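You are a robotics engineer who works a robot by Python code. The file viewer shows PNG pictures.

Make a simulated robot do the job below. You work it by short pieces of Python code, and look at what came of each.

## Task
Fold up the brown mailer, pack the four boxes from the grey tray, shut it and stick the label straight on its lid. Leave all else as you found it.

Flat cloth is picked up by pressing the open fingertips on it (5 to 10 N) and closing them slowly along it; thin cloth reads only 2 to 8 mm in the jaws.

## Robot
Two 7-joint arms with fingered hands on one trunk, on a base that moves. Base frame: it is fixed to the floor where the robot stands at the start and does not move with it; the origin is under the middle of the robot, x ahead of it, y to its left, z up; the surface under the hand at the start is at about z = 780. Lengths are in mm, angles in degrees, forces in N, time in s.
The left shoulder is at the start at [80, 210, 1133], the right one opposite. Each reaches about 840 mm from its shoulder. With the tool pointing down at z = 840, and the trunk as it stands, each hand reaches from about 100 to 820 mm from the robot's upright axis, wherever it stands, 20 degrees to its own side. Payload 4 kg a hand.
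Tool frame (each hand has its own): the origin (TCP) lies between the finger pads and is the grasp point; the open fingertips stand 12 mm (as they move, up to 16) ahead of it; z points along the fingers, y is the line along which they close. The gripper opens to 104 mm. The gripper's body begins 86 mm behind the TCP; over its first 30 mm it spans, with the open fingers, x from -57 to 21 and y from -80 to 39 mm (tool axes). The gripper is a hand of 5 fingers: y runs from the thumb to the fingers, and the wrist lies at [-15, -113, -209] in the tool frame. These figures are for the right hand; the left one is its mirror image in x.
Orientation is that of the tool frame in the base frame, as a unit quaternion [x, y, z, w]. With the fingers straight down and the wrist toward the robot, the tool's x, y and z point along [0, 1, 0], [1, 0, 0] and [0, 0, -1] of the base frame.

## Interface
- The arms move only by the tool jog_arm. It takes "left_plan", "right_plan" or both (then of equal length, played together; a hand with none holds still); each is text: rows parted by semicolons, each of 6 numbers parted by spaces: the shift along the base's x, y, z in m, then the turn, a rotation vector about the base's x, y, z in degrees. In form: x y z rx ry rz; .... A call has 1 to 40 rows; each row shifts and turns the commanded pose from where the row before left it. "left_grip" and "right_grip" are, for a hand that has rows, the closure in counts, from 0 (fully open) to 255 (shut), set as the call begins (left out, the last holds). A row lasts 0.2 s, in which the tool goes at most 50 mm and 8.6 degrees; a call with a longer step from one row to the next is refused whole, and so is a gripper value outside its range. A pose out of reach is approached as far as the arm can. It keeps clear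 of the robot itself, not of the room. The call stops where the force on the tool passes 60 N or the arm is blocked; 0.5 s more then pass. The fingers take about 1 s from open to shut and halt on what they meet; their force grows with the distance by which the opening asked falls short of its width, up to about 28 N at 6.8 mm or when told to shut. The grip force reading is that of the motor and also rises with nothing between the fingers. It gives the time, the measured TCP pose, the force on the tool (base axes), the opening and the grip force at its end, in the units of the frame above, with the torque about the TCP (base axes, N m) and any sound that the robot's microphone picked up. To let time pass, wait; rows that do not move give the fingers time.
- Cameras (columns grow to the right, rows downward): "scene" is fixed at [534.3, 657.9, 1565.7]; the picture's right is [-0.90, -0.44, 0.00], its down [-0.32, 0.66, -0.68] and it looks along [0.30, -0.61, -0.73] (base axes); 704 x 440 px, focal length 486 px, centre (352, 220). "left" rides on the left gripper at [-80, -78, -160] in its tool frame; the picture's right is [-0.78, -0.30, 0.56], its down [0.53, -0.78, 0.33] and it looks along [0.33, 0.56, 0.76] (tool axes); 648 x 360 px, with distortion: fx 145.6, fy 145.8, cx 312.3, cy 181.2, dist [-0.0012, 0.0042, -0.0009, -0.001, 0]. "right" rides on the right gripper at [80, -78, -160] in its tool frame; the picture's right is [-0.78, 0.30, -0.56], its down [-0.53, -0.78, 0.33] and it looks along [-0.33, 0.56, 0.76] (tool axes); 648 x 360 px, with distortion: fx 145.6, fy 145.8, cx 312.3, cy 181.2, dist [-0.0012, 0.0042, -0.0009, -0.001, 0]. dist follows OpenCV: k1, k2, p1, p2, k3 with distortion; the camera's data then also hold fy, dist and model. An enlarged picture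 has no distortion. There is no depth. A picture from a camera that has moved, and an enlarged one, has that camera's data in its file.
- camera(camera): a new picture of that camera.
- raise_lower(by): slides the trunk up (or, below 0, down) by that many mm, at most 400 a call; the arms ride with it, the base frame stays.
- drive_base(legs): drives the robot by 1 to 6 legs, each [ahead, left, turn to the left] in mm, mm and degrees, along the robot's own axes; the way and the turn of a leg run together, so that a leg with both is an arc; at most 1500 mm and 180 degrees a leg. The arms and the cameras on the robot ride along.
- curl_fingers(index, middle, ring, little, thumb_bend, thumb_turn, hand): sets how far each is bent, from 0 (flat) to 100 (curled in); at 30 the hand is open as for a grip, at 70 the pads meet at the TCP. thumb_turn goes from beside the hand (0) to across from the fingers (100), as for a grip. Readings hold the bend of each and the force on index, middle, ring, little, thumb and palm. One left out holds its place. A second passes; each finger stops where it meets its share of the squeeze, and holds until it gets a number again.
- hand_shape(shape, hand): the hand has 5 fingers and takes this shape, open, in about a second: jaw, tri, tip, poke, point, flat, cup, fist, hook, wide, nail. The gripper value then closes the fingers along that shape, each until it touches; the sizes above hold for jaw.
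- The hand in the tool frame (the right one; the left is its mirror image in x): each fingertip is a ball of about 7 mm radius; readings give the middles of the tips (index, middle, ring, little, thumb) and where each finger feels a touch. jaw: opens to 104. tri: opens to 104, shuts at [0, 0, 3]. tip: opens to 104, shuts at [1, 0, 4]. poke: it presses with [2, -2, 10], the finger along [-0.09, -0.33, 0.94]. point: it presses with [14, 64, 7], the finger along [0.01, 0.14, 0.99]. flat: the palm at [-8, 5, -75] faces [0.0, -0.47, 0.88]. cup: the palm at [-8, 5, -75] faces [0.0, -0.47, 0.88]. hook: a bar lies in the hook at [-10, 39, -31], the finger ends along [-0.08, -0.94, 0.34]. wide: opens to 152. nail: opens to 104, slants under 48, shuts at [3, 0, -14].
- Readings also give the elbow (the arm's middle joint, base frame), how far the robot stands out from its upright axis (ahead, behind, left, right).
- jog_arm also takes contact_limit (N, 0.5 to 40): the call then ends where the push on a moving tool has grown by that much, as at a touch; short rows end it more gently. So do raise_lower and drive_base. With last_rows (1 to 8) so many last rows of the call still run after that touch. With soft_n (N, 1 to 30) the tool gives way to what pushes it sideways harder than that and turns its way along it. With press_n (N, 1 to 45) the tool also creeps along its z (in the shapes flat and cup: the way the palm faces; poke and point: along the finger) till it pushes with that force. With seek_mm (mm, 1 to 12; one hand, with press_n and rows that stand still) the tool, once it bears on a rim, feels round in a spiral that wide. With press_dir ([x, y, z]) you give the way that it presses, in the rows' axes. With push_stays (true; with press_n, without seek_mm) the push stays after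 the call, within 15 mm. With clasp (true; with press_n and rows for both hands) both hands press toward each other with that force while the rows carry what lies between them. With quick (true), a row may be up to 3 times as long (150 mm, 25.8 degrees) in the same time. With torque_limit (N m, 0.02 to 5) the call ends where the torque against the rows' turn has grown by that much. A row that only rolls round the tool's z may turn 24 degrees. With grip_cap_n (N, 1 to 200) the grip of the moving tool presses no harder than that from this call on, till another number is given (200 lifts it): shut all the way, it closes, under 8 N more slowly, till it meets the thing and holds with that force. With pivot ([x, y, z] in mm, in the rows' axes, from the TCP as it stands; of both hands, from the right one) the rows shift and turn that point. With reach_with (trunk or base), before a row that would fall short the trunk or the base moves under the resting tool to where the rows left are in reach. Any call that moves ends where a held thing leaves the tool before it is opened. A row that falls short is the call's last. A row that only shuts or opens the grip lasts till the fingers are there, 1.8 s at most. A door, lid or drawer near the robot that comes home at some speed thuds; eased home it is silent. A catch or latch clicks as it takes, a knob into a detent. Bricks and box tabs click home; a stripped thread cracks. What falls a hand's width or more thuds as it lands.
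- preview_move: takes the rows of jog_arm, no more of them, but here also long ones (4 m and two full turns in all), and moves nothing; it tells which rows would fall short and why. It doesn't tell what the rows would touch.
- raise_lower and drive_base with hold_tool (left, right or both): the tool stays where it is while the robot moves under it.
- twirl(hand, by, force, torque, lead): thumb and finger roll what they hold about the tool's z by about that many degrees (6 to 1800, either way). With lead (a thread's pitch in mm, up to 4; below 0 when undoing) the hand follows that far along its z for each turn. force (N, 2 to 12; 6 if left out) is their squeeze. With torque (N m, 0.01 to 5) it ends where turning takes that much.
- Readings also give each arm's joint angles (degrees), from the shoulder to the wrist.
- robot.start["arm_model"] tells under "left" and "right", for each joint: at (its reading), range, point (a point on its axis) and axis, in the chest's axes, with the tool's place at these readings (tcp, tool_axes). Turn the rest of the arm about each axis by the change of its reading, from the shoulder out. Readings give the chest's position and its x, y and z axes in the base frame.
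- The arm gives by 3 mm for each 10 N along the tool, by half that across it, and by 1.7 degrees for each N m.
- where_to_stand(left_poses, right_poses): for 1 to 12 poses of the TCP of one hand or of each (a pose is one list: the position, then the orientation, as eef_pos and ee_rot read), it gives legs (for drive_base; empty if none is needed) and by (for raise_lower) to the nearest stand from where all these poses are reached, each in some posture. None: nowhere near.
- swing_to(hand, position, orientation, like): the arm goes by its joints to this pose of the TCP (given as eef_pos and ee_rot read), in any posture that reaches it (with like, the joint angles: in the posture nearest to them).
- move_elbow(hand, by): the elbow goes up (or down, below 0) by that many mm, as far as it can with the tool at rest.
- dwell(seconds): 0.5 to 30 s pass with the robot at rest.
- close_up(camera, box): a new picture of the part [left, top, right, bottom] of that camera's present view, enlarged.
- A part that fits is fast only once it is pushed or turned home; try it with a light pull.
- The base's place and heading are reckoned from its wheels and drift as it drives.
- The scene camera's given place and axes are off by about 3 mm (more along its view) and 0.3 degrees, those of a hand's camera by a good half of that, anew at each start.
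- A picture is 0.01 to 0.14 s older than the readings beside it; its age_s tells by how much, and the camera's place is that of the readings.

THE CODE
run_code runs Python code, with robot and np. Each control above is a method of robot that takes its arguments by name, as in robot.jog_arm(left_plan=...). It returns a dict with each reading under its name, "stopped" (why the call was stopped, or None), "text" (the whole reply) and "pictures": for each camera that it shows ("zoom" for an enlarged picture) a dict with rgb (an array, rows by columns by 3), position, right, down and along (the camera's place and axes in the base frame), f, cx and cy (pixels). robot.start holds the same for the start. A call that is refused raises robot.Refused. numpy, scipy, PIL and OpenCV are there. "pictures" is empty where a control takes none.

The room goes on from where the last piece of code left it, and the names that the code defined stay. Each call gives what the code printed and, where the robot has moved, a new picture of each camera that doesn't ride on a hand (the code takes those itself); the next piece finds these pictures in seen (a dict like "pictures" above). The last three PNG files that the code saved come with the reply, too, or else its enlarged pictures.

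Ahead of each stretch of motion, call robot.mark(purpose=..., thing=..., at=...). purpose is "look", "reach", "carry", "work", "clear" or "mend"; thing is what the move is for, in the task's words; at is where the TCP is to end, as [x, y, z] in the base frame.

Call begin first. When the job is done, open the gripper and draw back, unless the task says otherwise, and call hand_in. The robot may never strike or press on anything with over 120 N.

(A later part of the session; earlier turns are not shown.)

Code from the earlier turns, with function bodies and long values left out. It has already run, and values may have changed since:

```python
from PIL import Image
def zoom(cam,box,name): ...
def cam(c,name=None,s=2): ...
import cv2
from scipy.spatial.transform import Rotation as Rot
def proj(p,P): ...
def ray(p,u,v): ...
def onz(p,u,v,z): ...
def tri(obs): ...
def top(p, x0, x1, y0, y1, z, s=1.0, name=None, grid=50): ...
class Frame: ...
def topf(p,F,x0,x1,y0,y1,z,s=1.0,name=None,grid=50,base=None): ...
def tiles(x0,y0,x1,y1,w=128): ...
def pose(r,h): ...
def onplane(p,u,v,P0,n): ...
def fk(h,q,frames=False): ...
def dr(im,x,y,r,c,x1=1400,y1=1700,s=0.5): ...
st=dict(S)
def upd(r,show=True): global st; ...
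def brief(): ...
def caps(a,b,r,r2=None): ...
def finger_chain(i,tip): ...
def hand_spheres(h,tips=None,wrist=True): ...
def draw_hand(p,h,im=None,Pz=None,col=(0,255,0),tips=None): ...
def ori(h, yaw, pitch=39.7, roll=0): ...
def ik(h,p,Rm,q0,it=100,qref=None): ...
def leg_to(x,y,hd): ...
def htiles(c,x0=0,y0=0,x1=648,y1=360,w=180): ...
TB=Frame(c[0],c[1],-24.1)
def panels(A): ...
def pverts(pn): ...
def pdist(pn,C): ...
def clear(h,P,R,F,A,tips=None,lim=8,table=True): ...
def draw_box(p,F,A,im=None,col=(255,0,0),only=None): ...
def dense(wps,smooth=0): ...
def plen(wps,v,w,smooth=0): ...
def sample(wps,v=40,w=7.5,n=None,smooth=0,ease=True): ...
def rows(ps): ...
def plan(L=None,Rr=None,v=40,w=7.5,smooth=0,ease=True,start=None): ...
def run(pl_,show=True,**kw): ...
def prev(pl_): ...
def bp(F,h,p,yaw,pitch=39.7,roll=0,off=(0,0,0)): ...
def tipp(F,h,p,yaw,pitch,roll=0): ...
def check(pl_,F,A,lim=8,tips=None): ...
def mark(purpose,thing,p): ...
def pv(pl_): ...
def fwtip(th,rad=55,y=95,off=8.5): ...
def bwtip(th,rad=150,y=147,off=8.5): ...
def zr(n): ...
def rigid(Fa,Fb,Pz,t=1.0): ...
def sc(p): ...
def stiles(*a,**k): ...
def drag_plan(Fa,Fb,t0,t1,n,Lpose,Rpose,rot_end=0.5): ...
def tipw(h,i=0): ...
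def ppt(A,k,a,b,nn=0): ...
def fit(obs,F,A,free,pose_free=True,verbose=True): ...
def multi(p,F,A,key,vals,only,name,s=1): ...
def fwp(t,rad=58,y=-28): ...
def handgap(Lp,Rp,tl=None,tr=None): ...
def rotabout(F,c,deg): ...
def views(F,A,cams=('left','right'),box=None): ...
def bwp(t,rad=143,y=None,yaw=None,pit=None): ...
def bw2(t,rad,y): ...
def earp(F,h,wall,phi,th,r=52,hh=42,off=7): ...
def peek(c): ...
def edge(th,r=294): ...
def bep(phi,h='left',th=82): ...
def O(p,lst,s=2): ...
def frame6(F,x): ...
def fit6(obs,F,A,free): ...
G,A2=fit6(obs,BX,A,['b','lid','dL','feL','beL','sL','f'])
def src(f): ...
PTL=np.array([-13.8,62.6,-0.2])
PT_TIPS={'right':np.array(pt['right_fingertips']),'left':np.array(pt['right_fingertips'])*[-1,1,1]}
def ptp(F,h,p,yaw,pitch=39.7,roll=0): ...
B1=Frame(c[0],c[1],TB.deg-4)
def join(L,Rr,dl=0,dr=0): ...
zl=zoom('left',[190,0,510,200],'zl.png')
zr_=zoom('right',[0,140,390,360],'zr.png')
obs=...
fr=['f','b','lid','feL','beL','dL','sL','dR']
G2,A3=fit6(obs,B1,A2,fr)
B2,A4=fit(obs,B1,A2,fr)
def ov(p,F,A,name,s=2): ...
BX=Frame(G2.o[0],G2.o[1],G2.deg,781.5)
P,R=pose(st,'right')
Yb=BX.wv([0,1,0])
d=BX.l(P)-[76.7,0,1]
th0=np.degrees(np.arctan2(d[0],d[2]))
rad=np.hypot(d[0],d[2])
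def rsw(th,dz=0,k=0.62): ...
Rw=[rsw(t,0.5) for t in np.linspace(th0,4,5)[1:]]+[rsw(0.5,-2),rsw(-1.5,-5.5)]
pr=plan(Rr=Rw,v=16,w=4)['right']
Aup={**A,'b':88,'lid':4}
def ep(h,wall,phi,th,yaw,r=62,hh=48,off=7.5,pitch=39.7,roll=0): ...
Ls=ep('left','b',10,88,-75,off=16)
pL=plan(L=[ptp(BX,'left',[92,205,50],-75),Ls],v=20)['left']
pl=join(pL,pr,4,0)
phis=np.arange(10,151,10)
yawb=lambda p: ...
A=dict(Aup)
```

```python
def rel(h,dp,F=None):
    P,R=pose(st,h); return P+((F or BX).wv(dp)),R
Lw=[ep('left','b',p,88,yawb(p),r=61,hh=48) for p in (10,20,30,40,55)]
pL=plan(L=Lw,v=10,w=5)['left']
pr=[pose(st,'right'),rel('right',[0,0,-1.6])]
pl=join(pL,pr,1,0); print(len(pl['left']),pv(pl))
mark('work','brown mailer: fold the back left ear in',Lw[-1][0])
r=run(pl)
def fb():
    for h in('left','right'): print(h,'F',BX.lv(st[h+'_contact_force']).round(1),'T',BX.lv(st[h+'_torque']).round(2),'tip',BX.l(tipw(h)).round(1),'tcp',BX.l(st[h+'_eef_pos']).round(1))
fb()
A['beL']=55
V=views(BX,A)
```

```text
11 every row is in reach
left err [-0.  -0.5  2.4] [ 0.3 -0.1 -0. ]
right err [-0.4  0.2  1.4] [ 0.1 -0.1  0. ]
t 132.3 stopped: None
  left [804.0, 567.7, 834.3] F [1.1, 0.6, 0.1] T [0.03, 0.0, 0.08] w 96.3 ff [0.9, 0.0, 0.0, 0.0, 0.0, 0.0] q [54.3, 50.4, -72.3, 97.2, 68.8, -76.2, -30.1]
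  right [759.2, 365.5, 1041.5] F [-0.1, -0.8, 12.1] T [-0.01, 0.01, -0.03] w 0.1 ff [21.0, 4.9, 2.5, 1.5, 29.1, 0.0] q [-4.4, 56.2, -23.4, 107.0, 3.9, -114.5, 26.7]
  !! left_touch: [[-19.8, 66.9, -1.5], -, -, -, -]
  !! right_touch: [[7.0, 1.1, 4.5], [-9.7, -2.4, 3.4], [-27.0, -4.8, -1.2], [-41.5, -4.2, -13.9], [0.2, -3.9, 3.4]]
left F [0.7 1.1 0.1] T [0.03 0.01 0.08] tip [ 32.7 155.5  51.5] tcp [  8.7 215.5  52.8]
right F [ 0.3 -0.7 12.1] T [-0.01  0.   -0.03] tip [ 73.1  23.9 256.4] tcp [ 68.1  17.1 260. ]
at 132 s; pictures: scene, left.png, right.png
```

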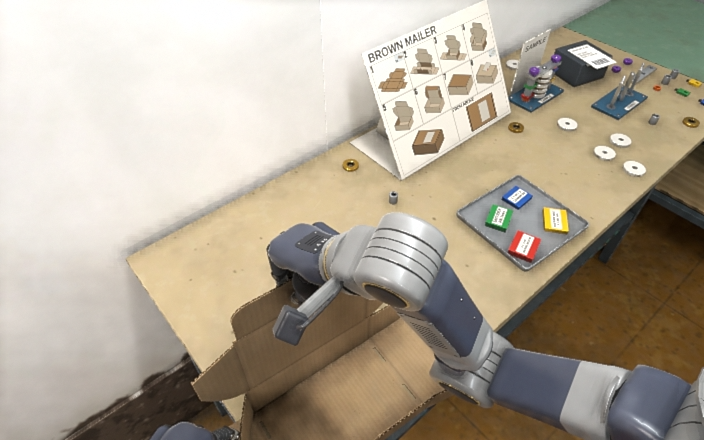

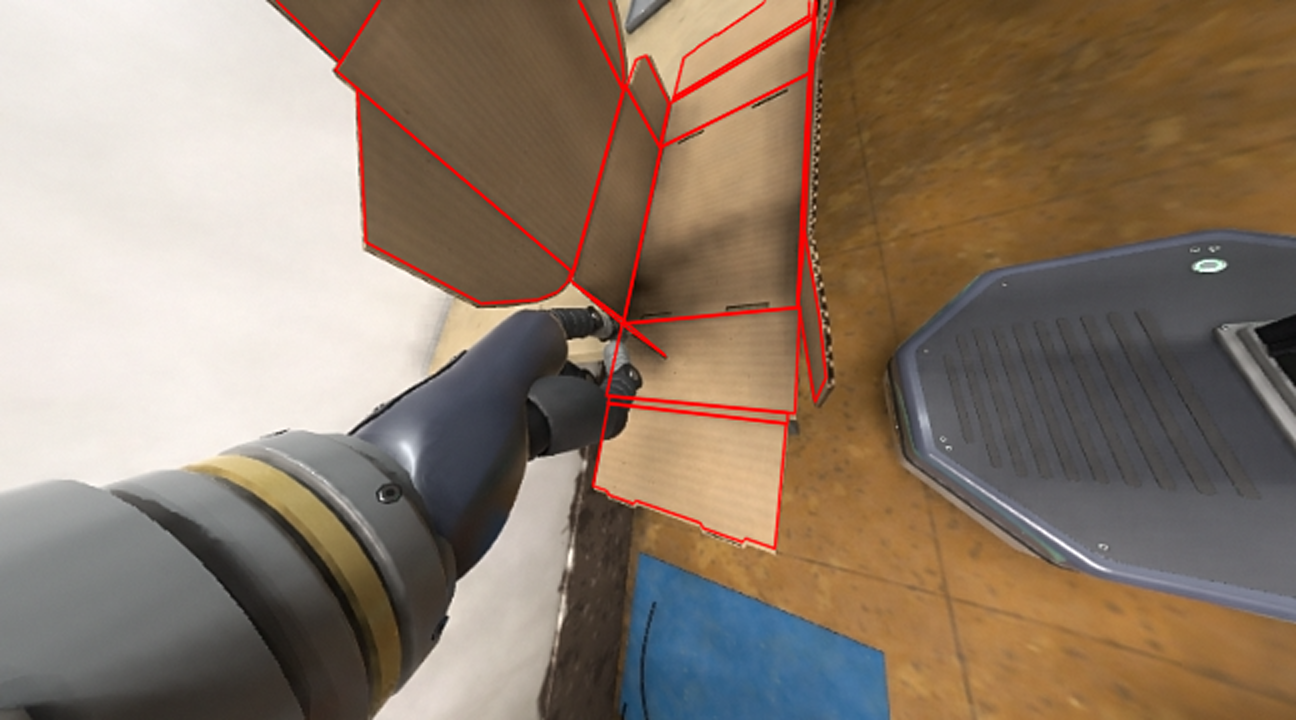

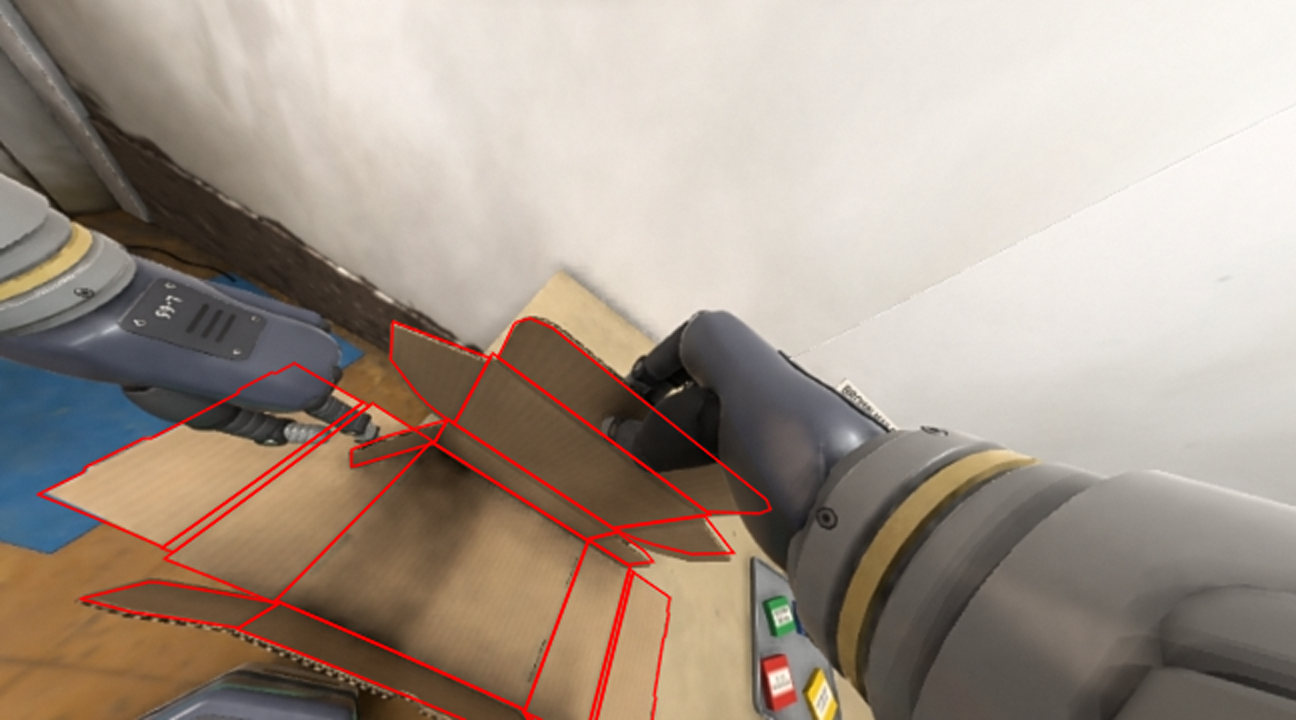

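```python
yawb=lambda p: np.interp(p,[55,90,150],[-55.3,-44,-30])
Lw=[ep('left','b',p,88,yawb(p),r=60,hh=47) for p in (65,75,85,95,105,115,125,135,143)]
pl=plan(L=Lw,v=14,w=5); print(len(pl['left']),pv(pl))
check(pl,BX,lambda t:{**A,'beL':55+88*t},-2,PT_TIPS['left'])
for p,(P_,R_) in zip((65,105,143),[Lw[0],Lw[4],Lw[-1]]): print(clear('left',P_,R_,BX,{**A,'beL':p},PT_TIPS['left'],12))
mark('work','brown mailer: fold the back left ear in',Lw[-1][0])
r=run(pl); fb()
A['beL']=143
V=views(BX,A)
```

```text
10 every row is in reach
left 8 {'beL:i3': -4.2, 'beL:i2': -2.6}
{'beL:i3': -0.5, 'beL:i2': -0.6}
{'beL:i3': -0.5, 'beL:i2': 0.6}
{'beL:i3': -0.5, 'beL:i2': 1.2}
left err [-1.  -1.8 -0. ] [-0.  -0.   0.1]
t 134.6 stopped: None
  left [738.7, 488.6, 830.7] F [-1.3, 0.3, 0.0] T [0.02, 0.01, 0.02] w 0.0 ff [0.6, 0.0, 0.0, 0.0, 0.1, 0.0] q [41.0, 42.4, -77.2, 110.0, 35.3, -77.6, 15.8]
  right [759.2, 365.5, 1041.4] F [0.6, -0.3, 12.1] T [0.0, 0.02, -0.01] w 0.1 ff [20.9, 5.0, 2.5, 1.3, 29.0, 0.0] q [-4.4, 56.1, -23.4, 107.0, 3.8, -114.5, 26.8]
  !! left_touch: [[-10.9, 68.7, -3.1], -, -, -, -]
  !! right_touch: [[6.8, 1.2, 3.7], [-10.3, -2.1, 2.9], [-27.7, -4.0, -0.8], [-42.6, -4.8, -13.6], [-1.1, -2.8, 2.5]]
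left F [-1.3 -0.4  0. ] T [0.01 0.02 0.02] tip [36.  70.  49.5] tcp [ -9.8 114.6  49.2]
right F [ 0.7  0.  12.1] T [-0.01  0.02 -0.01] tip [ 73.2  23.9 256.3] tcp [ 68.1  17.1 259.9]
at 135 s; pictures: scene, left.png, right.png
```

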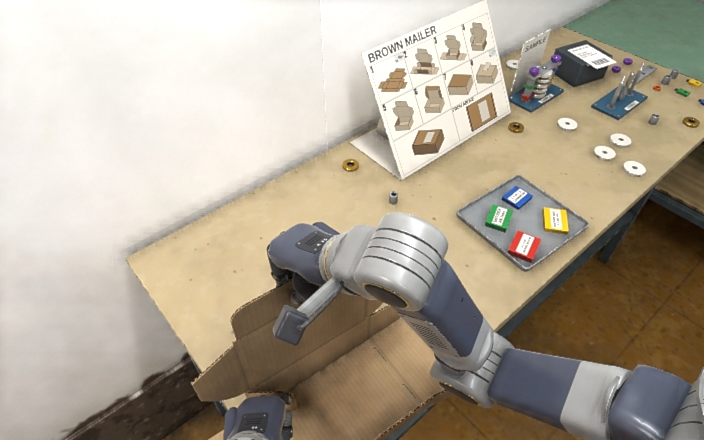

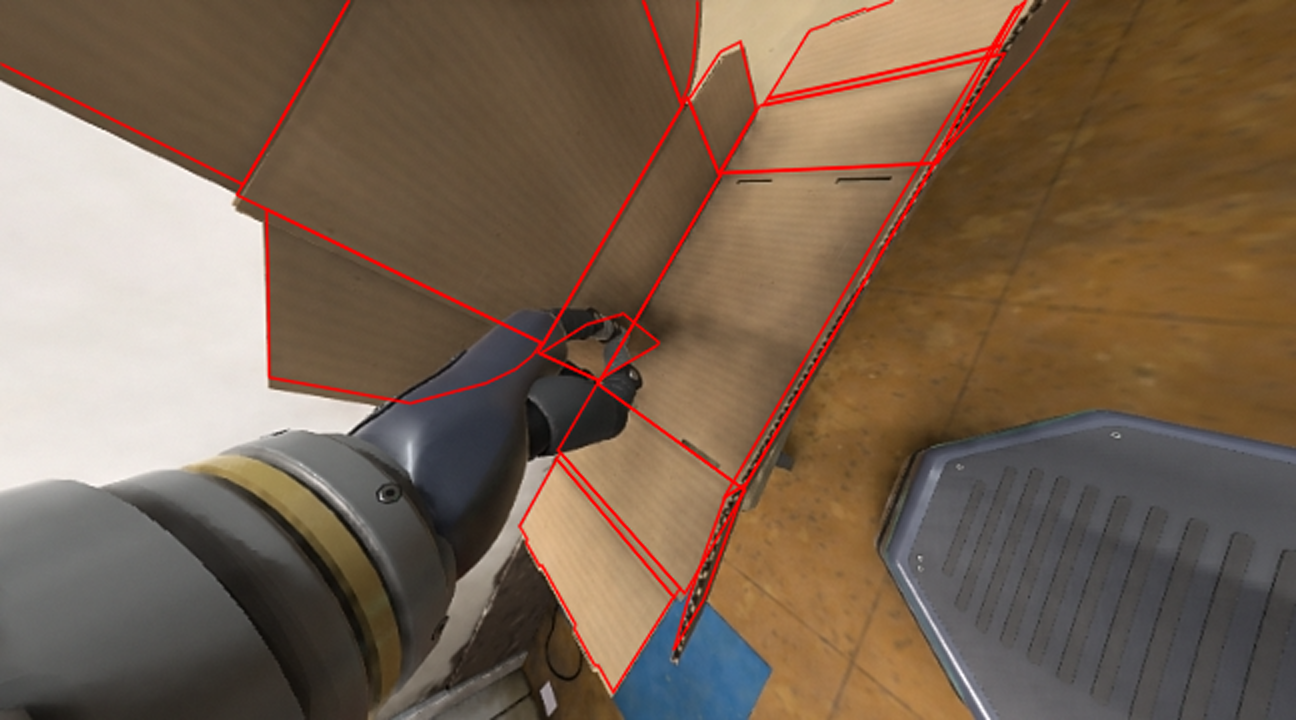

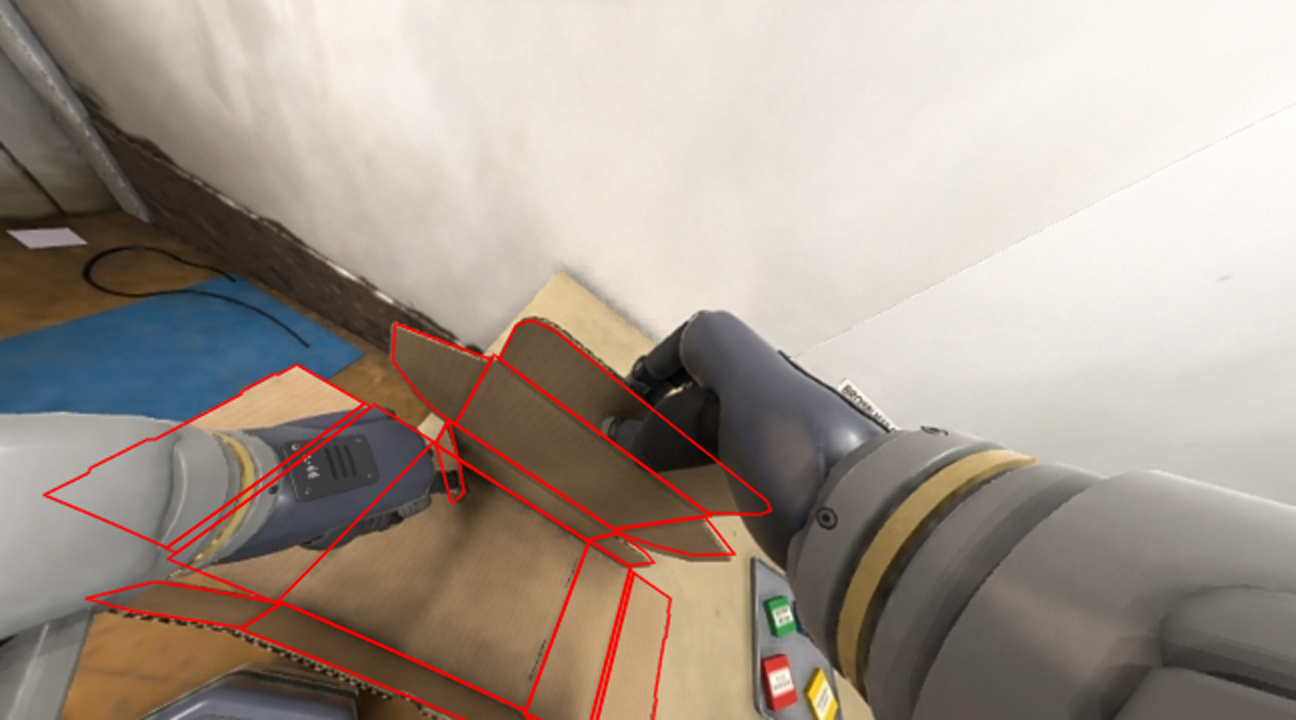

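```python
Lw=[ep('left','b',152,88,-30,r=59,hh=47)]
pl=plan(L=Lw,v=6,w=5,ease=False); print(len(pl['left']))
r=run(pl); fb()
A['beL']=152
z=zoom('left',[230,110,400,230],'zl.png'); ov(z,BX,A,'zl.png')
```

```text
3
left err [1.4 0.5 0.2] [ 0.2  0.1 -0.4]
t 135.5 stopped: None
  left [743.6, 482.0, 830.7] F [-1.2, 0.7, -0.5] T [-0.05, 0.02, -0.03] w 0.0 ff [0.6, 0.0, 0.0, 0.0, 0.0, 0.1] q [39.0, 42.8, -76.3, 108.6, 34.5, -77.5, 17.3]
  right [759.2, 365.5, 1041.4] F [0.2, 0.2, 11.5] T [0.01, 0.02, 0.01] w 0.1 ff [21.0, 5.0, 2.5, 1.2, 28.9, 0.0] q [-4.4, 56.1, -23.4, 107.0, 3.8, -114.4, 26.8]
  !! left_touch: [[-11.3, 70.0, -3.8], -, -, -, -]
  !! right_touch: [[7.3, 1.5, 4.2], [-9.6, -2.2, 2.6], [-27.5, -4.5, -1.3], [-41.6, -4.9, -14.1], [-0.8, -3.1, 2.0]]
left F [-1.4  0.  -0.5] T [-0.05 -0.01 -0.03] tip [44.6 67.7 48.8] tcp [ -2.3 111.3  49.2]
right F [ 0.1  0.3 11.5] T [-0.    0.02  0.01] tip [ 73.2  23.9 256.3] tcp [ 68.1  17.1 259.9]
at 135 s; pictures: scene, zl.png
```

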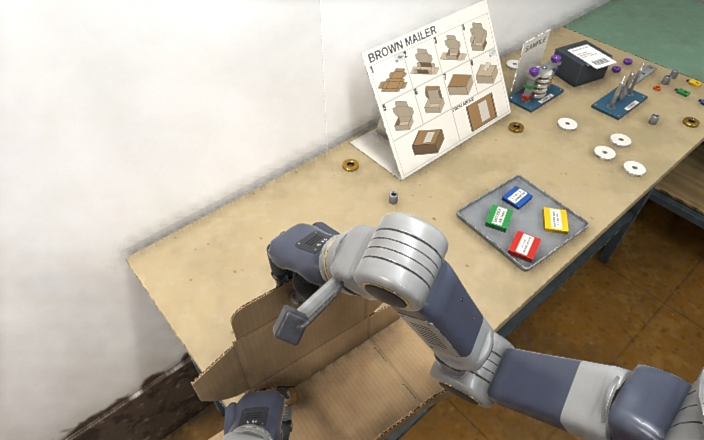

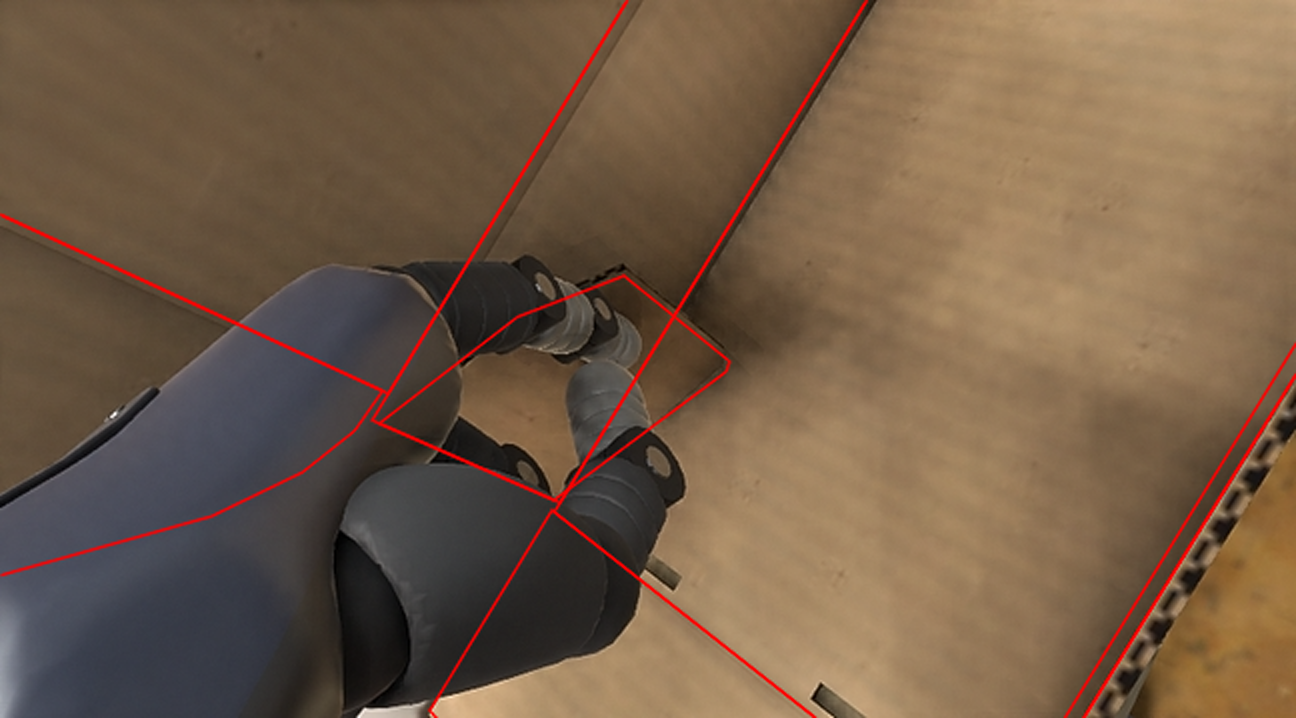

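```python
Lw=[ep('left','b',p,88,y_,r=60,hh=48) for p,y_ in((135,-32),(115,-36),(100,-40))]+[ptp(BX,'left',[2,135,62],-46),ptp(BX,'left',[-22,155,80],-52)]
pl=plan(L=Lw,v=26,w=6); print(len(pl['left']),pv(pl))
check({'left':pl['left'][3:]},BX,{**A,'beL':90},8,PT_TIPS['left'])
mark('reach','brown mailer: front left ear',Lw[-1][0])
r=run(pl); fb()
A['beL']=85
V=views(BX,A)
```

```text
7 every row is in reach
left 0 {'beL:i3': -8.2, 'beL:i2': -5.3}
left err [ 0.5  0.9 -1. ] [-0.4 -0.3 -0.1]
t 137.2 stopped: None
  left [752.3, 594.7, 860.3] F [0.0, 0.2, 0.2] T [0.02, 0.03, -0.01] w 95.7 ff [0.0, 0.0, 0.0, 0.0, 0.0, 0.1] q [65.1, 47.8, -76.0, 113.1, 66.9, -80.5, -21.7]
  right [759.2, 365.5, 1041.5] F [-0.8, -0.2, 12.2] T [0.01, 0.03, -0.04] w 0.1 ff [20.2, 5.7, 2.5, 0.4, 28.2, 0.0] q [-4.4, 56.1, -23.4, 107.0, 3.8, -114.5, 26.8]
  !! right_touch: [[7.0, 0.7, 4.1], [-9.5, -2.1, 3.8], [-27.8, -3.6, -1.6], [-41.2, -5.4, -13.8], [0.0, -2.7, 3.1]]
left F [-0.1  0.2  0.2] T [ 0.    0.04 -0.01] tip [-20.9 156.6  79.2] tcp [-49.6 213.9  78.8]
right F [-0.6 -0.6 12.2] T [-0.01  0.03 -0.04] tip [ 73.2  23.9 256.4] tcp [ 68.1  17.1 260. ]
at 137 s; pictures: scene, left.png, right.png
```

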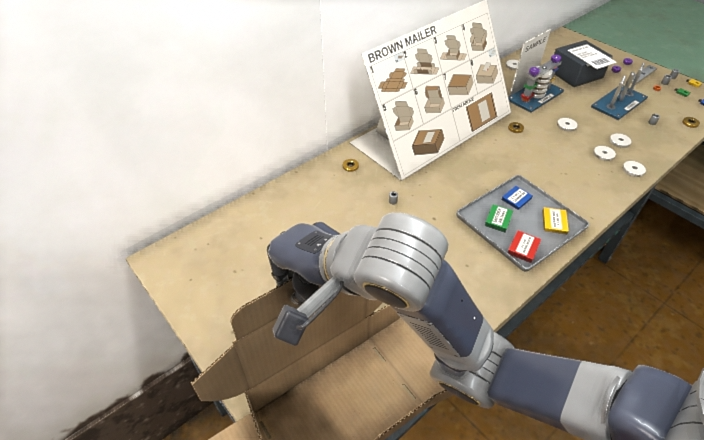

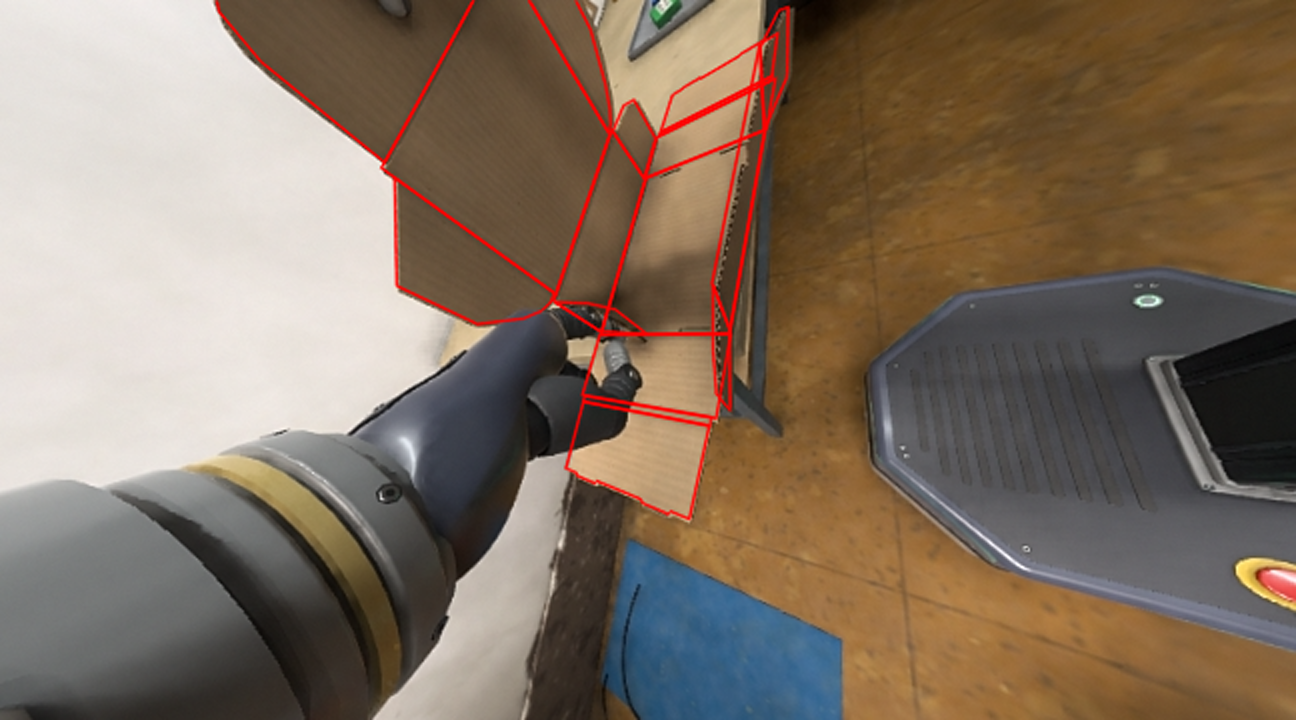

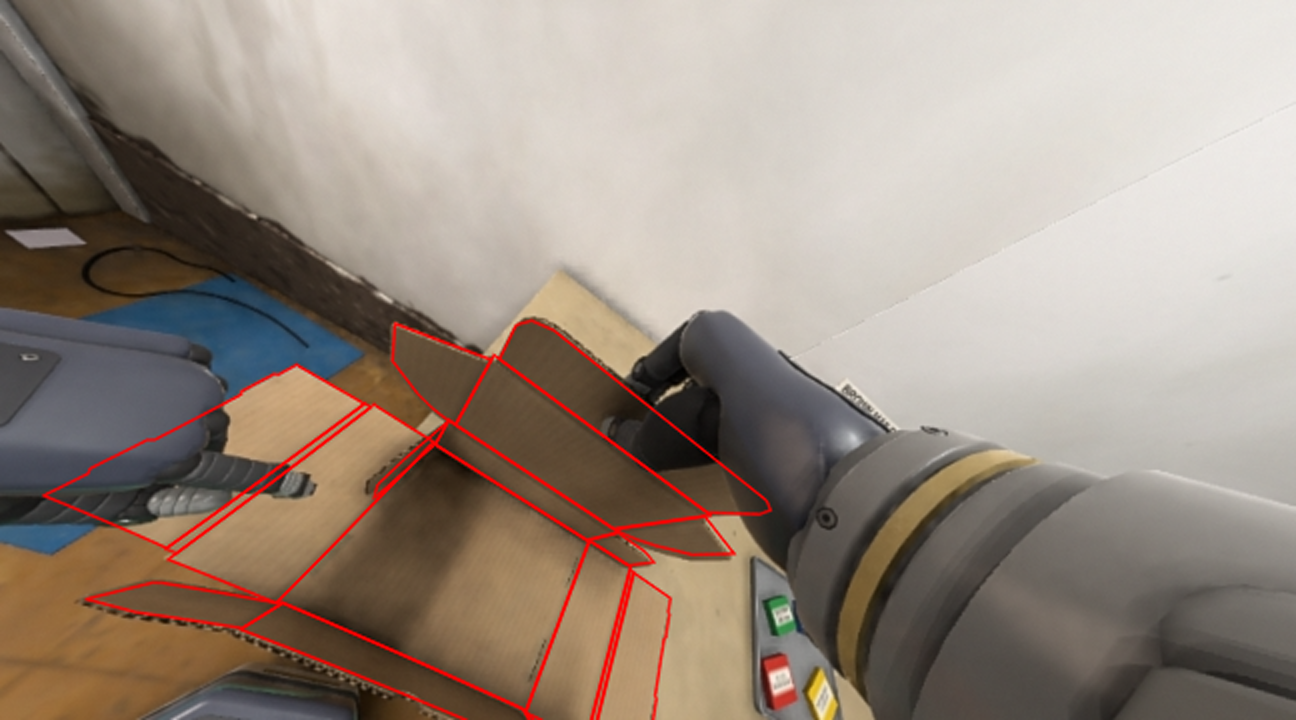

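```python
z1=zoom('right',[150,190,260,270],'zr.png'); ov(z1,BX,{**A,'beL':80},'zr.png')
z2=zoom('left',[265,130,375,200],'zl.png'); ov(z2,BX,{**A,'beL':80},'zl.png')
```

```text
at 137 s; pictures: zr.png, zl.png
```

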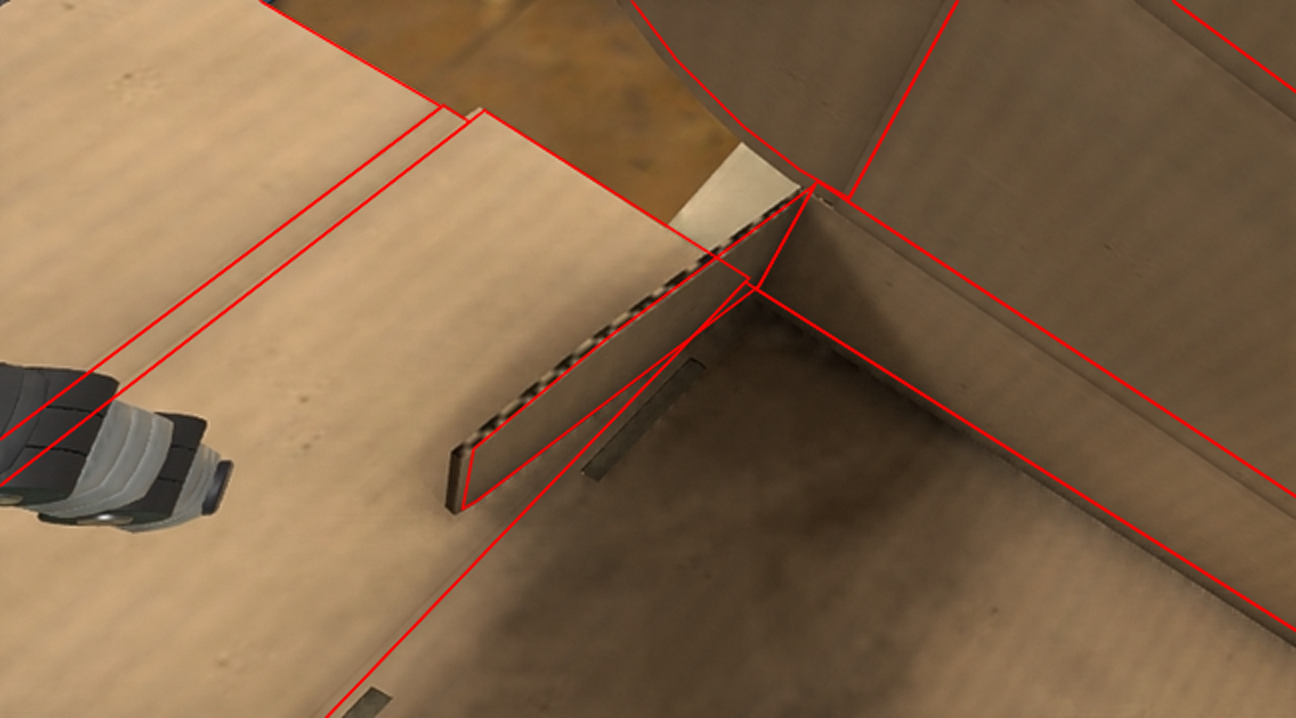

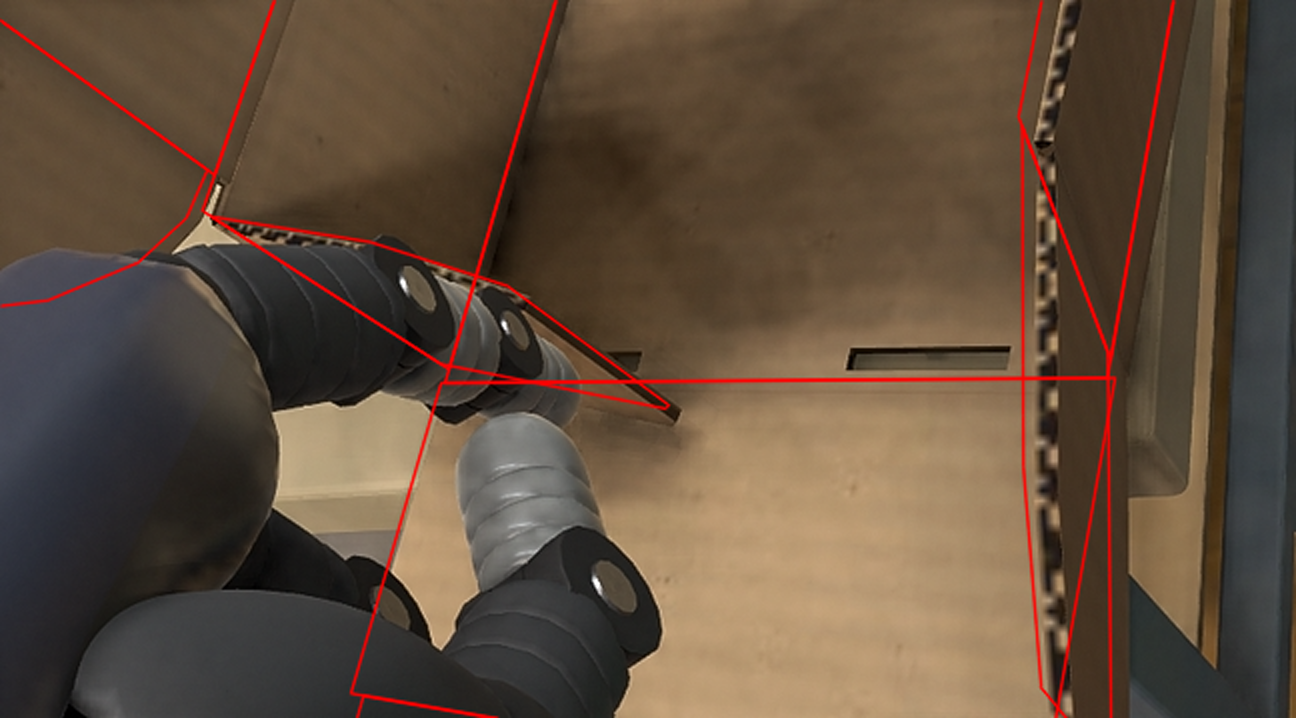

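```python
A['beL']=79; A['f']=82
thf=lambda p: float(np.interp(p,[-10,10,60,90,130,160],[82,88,88,83,76,73]))
yawf=lambda p: float(np.interp(p,[-10,60,160],[-60,-70,-92]))
app=[ptp(BX,'left',[-55,172,88],-56),ptp(BX,'left',[-92,182,84],-59),ptp(BX,'left',[-110,180,62],-60),ep('left','f',-9,82,-60,r=60,hh=40,off=15)]
pa=plan(L=app,v=32,smooth=0)
check(pa,BX,A,10,PT_TIPS['left'])
ph=[-8,5,20,35,50,65,80,95,110,125,140,152]
Lw=[ep('left','f',p,thf(p),yawf(p),r=59,hh=38) for p in ph]
for p,(P_,R_) in zip(ph,Lw): print(p,BX.l(P_+R_.apply(PTL)).round(),clear('left',P_,R_,BX,{**A,'feL':p,'f':thf(p)},PT_TIPS['left'],12))
pf=plan(L=Lw,v=15,start={'left':app[-1]})
pl={'left':pa['left']+pf['left'][1:]}; print(len(pl['left']),pv(pl))
```

```text
left 3 {'feL:i3': 9.0}
left 4 {'feL:i3': 5.3, 'feL:i2': 7.0}
left 5 {'feL:i3': 4.7, 'feL:i2': 3.9}
-8 [-97. 173.  37.] {'feL:i1': 8.5, 'feL:i3': -2.4, 'feL:i2': -3.1}
5 [-81. 175.  39.] {'feL:i1': 10.3, 'feL:i3': -0.9, 'feL:i2': -1.4}
20 [-65. 174.  39.] {'feL:i1': 11.5, 'feL:i3': -0.5, 'feL:i2': -0.5}
35 [-50. 168.  40.] {'feL:i3': -0.5, 'feL:i2': -0.1}
50 [-38. 159.  40.] {'feL:i3': -0.5, 'feL:i2': 0.2}
65 [-28. 147.  41.] {'feL:i3': -0.5, 'feL:i2': 0.4}
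80 [-24. 133.  44.] {'feL:i3': -0.5, 'feL:i2': 0.5}
95 [-23. 118.  47.] {'feL:i3': -0.5, 'feL:i2': 0.9}
110 [-27. 102.  49.] {'feL:i3': -0.5, 'feL:i2': 1.6}
125 [-34.  88.  50.] {'feL:i3': -0.5, 'feL:i2': 2.4}
140 [-44.  75.  49.] {'feL:i3': -0.5, 'feL:i2': 3.3}
152 [-54.  67.  47.] {'feL:i3': -0.5, 'feL:i2': 3.8}
20 every row is in reach
at 137 s; pictures: scene
```

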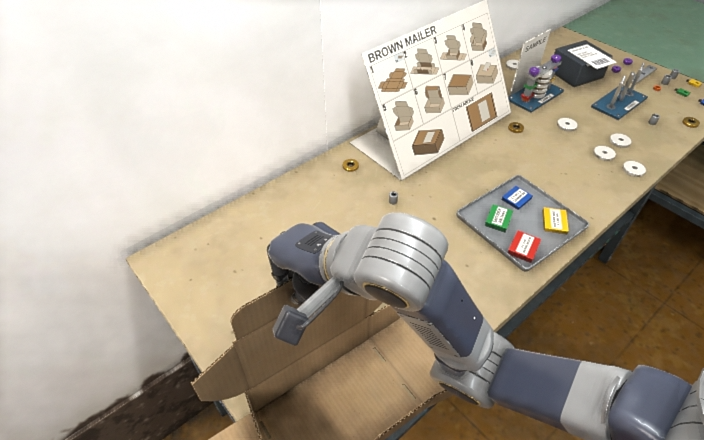

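```python
app=[ptp(BX,'left',[-55,180,86],-56),ptp(BX,'left',[-92,198,76],-59),ptp(BX,'left',[-116,190,55],-60),ep('left','f',-9,82,-60,r=60,hh=39,off=17)]
pa=plan(L=app,v=28,smooth=0)
check(pa,BX,A,10,PT_TIPS['left'])
pf=plan(L=Lw,v=15,start={'left':app[-1]})
pl={'left':pa['left']+pf['left'][1:]}; print(len(pl['left']),pv(pl))
mark('work','brown mailer: fold the front left ear in',Lw[-1][0])
r=run(pl); fb()
A['feL']=152;A['f']=74
V=views(BX,A)
```

```text
left 4 {'feL:i3': 5.7}
left 5 {'feL:i3': 8.6, 'feL:i2': 8.6}
left 6 {'feL:i3': 6.7, 'feL:i2': 5.9}
21 every row is in reach
left err [-0.7  0.5 -0.3] [ 0.3 -0.1  0.5]
t 141.6 stopped: None
  left [718.6, 516.9, 828.1] F [0.4, 0.9, 0.8] T [0.03, -0.01, 0.02] w 0.2 ff [0.5, 0.0, 0.0, 0.0, 0.0, 0.0] q [41.9, 53.1, -74.9, 94.8, 81.6, -81.8, -50.7]
  right [759.6, 365.2, 1041.4] F [-0.5, -0.6, 11.8] T [-0.01, 0.01, -0.06] w 0.1 ff [20.9, 5.7, 3.1, 0.1, 29.1, 0.0] q [-4.4, 56.0, -23.4, 106.9, 3.7, -114.4, 26.8]
  !! left_touch: [[-19.3, 69.6, 4.6], -, -, -, -]
  !! right_touch: [[6.9, 0.4, 3.8], [-9.7, -1.6, 2.5], [-25.8, -3.9, -0.4], -, [-0.8, -2.6, 2.8]]
left F [-0.1  1.   0.8] T [0.03 0.01 0.02] tip [-54.5  66.5  46.1] tcp [-41.1 129.5  46.6]
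right F [-0.1 -0.8 11.8] T [-0.01  0.   -0.06] tip [ 73.7  23.8 256.3] tcp [ 68.6  17.1 259.9]
at 142 s; pictures: scene, left.png, right.png
```

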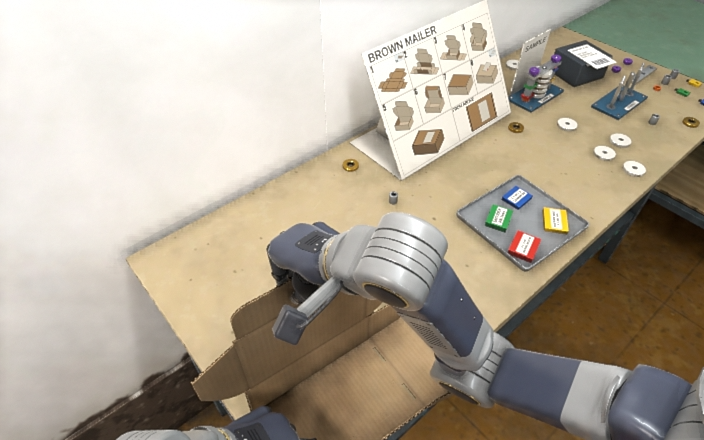

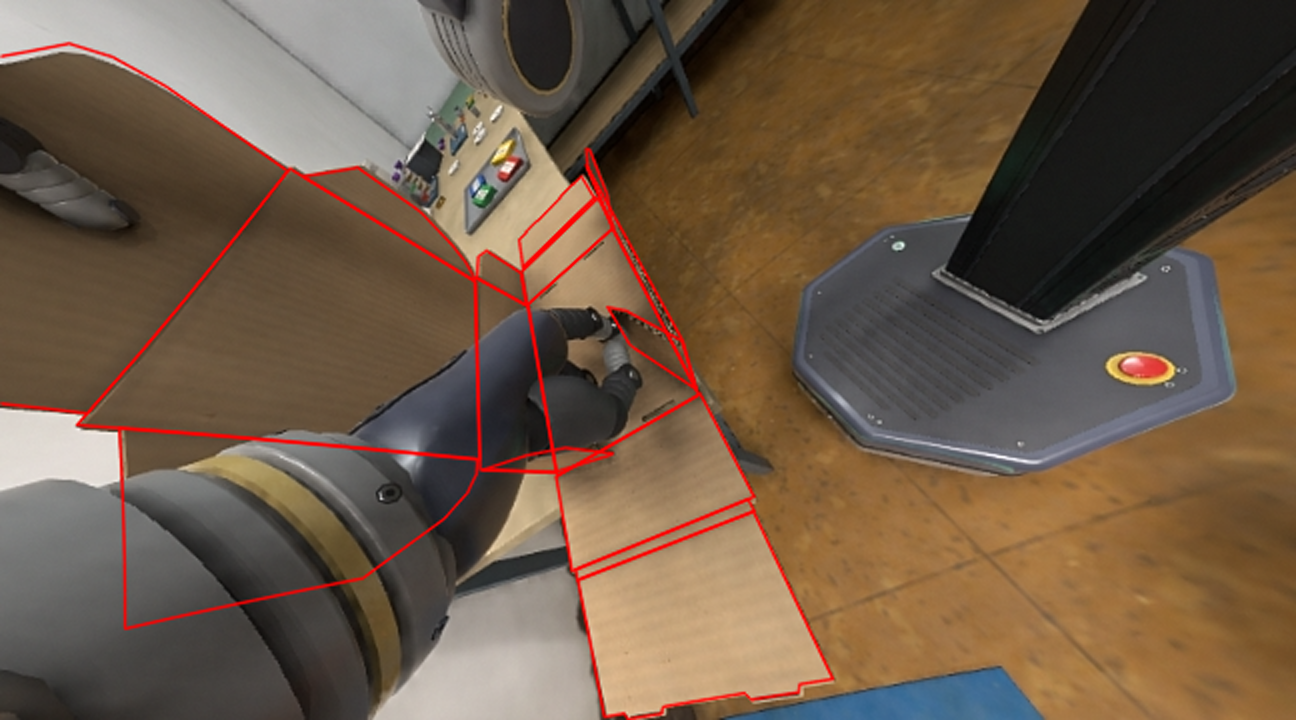

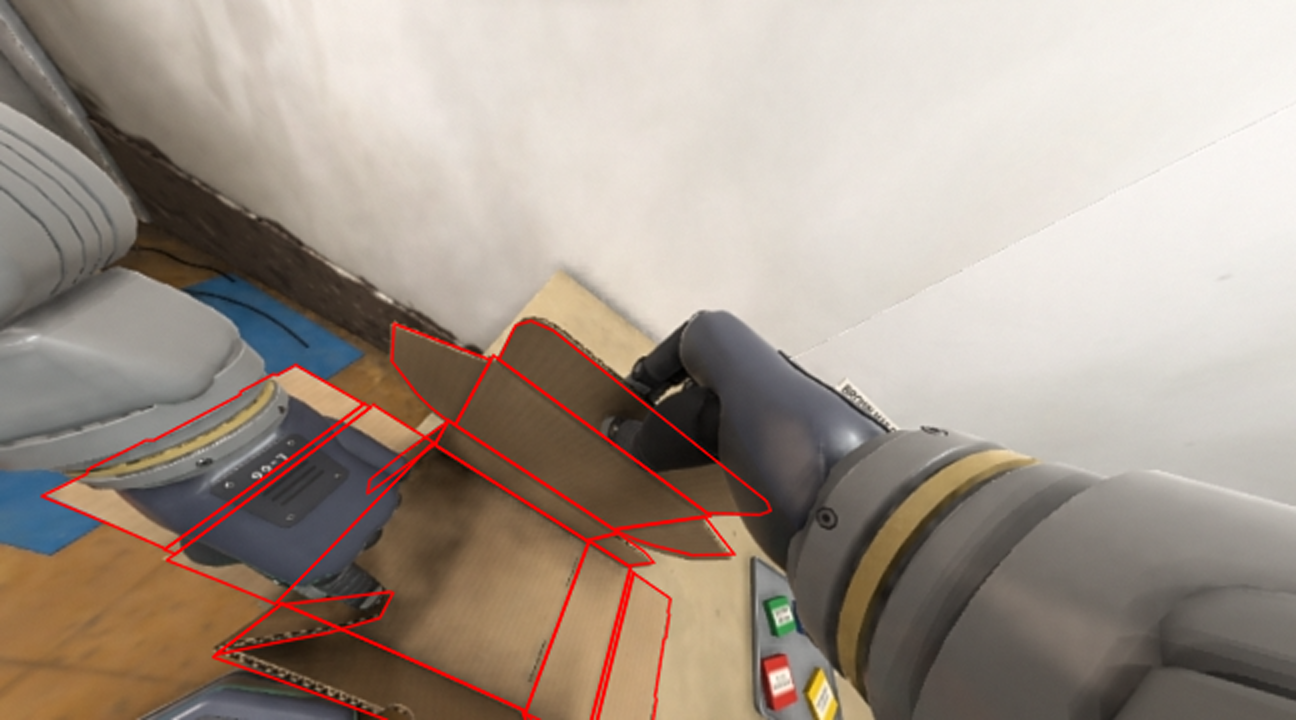

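```python
# room at the left: door foot seen in the right camera
pR=V['right']
for u,v in[(135,215),(60,210),(0,215),(330,290)]: print(TB.l(onz(pR,u/2,v/2,0)).round())
JT={'right':np.array([[6,59,3],[-11,59,4],[-28,60,0],[-43,57,-19],[0,-10,3.]])}; JT['left']=JT['right']*[-1,1,1]
def jp(h,x,y,z,yaw,pitch,ref=1,tips=None):
    s=1 if h=='left' else -1; t=(tips if tips is not None else JT[h])
    off=t[ref].copy(); 
    if ref==1: off=np.array([0,t[1][1],t[1][2]])
    return bp(BX,h,[x,s*y,z],-s*yaw,pitch,0,off)
def sidept(s_,r=133,off=7): a=np.radians(s_); return 119+r*np.cos(a)+off*np.sin(a),1+r*np.sin(a)-off*np.cos(a)
def ph1(h,y0=55,p0=-8,x=-14):
    return [jp(h,x,*sidept(s_),np.interp(s_,[-10,90],[y0,88]),np.interp(s_,[-10,90],[p0,-6])) for s_ in(-10,5,20,35,50,65,78,90)]
def ph2(h,x=-14): return [jp(h,x,108,131,90,-5),jp(h,x,92,122,90,-3),jp(h,x,81,110,90,-1),jp(h,x,127.5,54,90,1,4)]
def ph3(h,x=-14): return [jp(h,x,127.5,49,90,12,4),jp(h,x,127.5,44,90,23,4),jp(h,x,127.5,40,90,33,4)]
def ikpath(h,wps,q0=None):
    q=np.array(st[h+'_joint angles'] if q0 is None else q0,float); C=np.array(st['chest position']); Rc=np.array(st['chest axes']).T
    for P_,R_ in wps:
        q,e,a,pts=ik(h,Rc.T@(P_-C),Rc.T@R_.as_matrix(),q)
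        print(q.round(),round(e,1),round(a,1),'elbow T',TB.l(C+Rc@pts[3]).round(),'wrist T',TB.l(C+Rc@pts[5]).round())
out=[ptp(BX,'left',[-20,135,60],-80),ptp(BX,'left',[-20,230,55],-70,25),jp('left',-14,300,5,60,0)]
allw=out+ph1('left')+ph2('left')+ph3('left')
ikpath('left',allw)
pl=plan(L=allw,v=45,w=8); print(len(pl['left']),pv(pl))
```

```text
[ 596. 1058. -780.]
[ 513. 1104. -780.]
[ 440. 1111. -780.]
[ 703.  641. -780.]
[ 53.  63. -81.  92.  91. -75. -52.] 0.0 0.0 elbow T [-156.  364.  216.] wrist T [ 76. 181. 270.]
[ 72.  49. -75.  86.  96. -81. -71.] 0.0 0.0 elbow T [-251.  358.  155.] wrist T [ 41. 321. 214.]
[  74.   28.  -51.   62.   98.  -93. -100.] 0.0 0.0 elbow T [-279.  271.   86.] wrist T [-17. 417.  60.]
[  64.   14.  -33.   60.   91.  -93. -108.] 0.0 0.0 elbow T [-286.  195.   61.] wrist T [-45. 360. -12.]
[  68.   19.  -42.   63.   97.  -94. -103.] 0.0 0.0 elbow T [-281.  225.   68.] wrist T [-23. 373.  25.]
[ 70.  25. -51.  66. 103. -94. -98.] 0.0 0.0 elbow T [-276.  255.   79.] wrist T [ -2. 375.  60.]
[ 69.  30. -56.  69. 108. -94. -93.] 0.0 0.0 elbow T [-267.  277.   90.] wrist T [ 20. 367.  93.]
[ 66.  33. -58.  71. 111. -93. -90.] 0.0 0.0 elbow T [-253.  291.  100.] wrist T [ 41. 349. 122.]
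[ 61.  36. -59.  73. 114. -92. -87.] 0.0 0.0 elbow T [-235.  297.  108.] wrist T [ 63. 322. 143.]
[ 56.  38. -58.  73. 115. -91. -85.] 0.0 0.0 elbow T [-217.  296.  113.] wrist T [ 81. 294. 156.]
[ 50.  39. -57.  73. 115. -91. -85.] 0.0 0.0 elbow T [-199.  291.  116.] wrist T [ 97. 265. 161.]
[ 47.  39. -57.  72. 114. -90. -85.] 0.0 0.0 elbow T [-190.  287.  118.] wrist T [105. 246. 163.]
[ 46.  39. -58.  74. 112. -88. -84.] 0.0 0.0 elbow T [-189.  283.  116.] wrist T [103. 228. 163.]
[ 45.  38. -59.  74. 110. -86. -83.] 0.0 0.0 elbow T [-188.  280.  115.] wrist T [102. 216. 161.]
[ 45.  38. -60.  75. 108. -85. -83.] 0.0 0.0 elbow T [-187.  278.  114.] wrist T [101. 206. 156.]
[ 45.  44. -67.  80. 102. -80. -76.] 0.0 0.0 elbow T [-173.  297.  133.] wrist T [ 99. 183. 190.]
[ 44.  50. -73.  84.  97. -76. -68.] 0.0 0.0 elbow T [-152.  311.  158.] wrist T [ 97. 153. 219.]
[ 41.  56. -77.  86.  92. -74. -59.] 0.0 0.0 elbow T [-127.  317.  185.] wrist T [ 94. 120. 240.]
22 every row is in reach
at 142 s; pictures: scene
```

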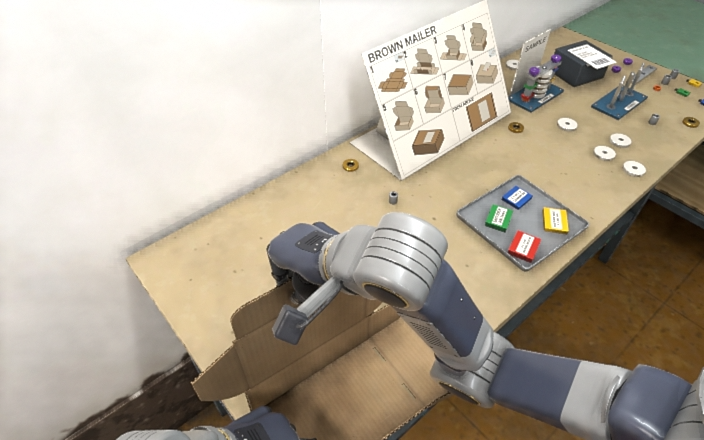

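```python
p0=plan(L=[ep('left','f',162,75,-92,r=58,hh=38)],v=7,ease=False)['left']
back=[ep('left','f',p,t,y_,r=59,hh=42) for p,t,y_ in((140,77,-90),(118,79,-88),(98,81,-86))]+[ptp(BX,'left',[-24,145,58],-83,36),ptp(BX,'left',[-20,235,52],-75,20),jp('left',-14,290,22,70,2),jp('left',-14,300,-10,68,-6)]
p1=plan(L=back,v=34,w=7,start={'left':p0[-1]})['left']
pL=p0+p1[1:]
pr=plan(Rr=[rel('right',[15,0,0])],v=5)['right']
pl=join(pL,pr,0,len(pL)-len(pr)); print(len(pL),pv(pl))
check({'left':pL[6:]},BX,{**A,'feL':85,'f':81},10,PT_TIPS['left'])
print([BX.l(P_+R_.apply(PTL)).round().tolist() for P_,R_ in pL])
```

```text
14 every row is in reach
left 6 {'inL:i3': 8.4}
[[-55.0, 67.0, 46.0], [-59.0, 65.0, 45.0], [-62.0, 63.0, 44.0], [-49.0, 71.0, 50.0], [-29.0, 97.0, 53.0], [-24.0, 128.0, 54.0], [-23.0, 159.0, 57.0], [-22.0, 190.0, 55.0], [-20.0, 223.0, 53.0], [-21.0, 245.0, 47.0], [-24.0, 263.0, 38.0], [-26.0, 281.0, 30.0], [-27.0, 291.0, 8.0], [-27.0, 295.0, -4.0]]
at 142 s; pictures: scene
```

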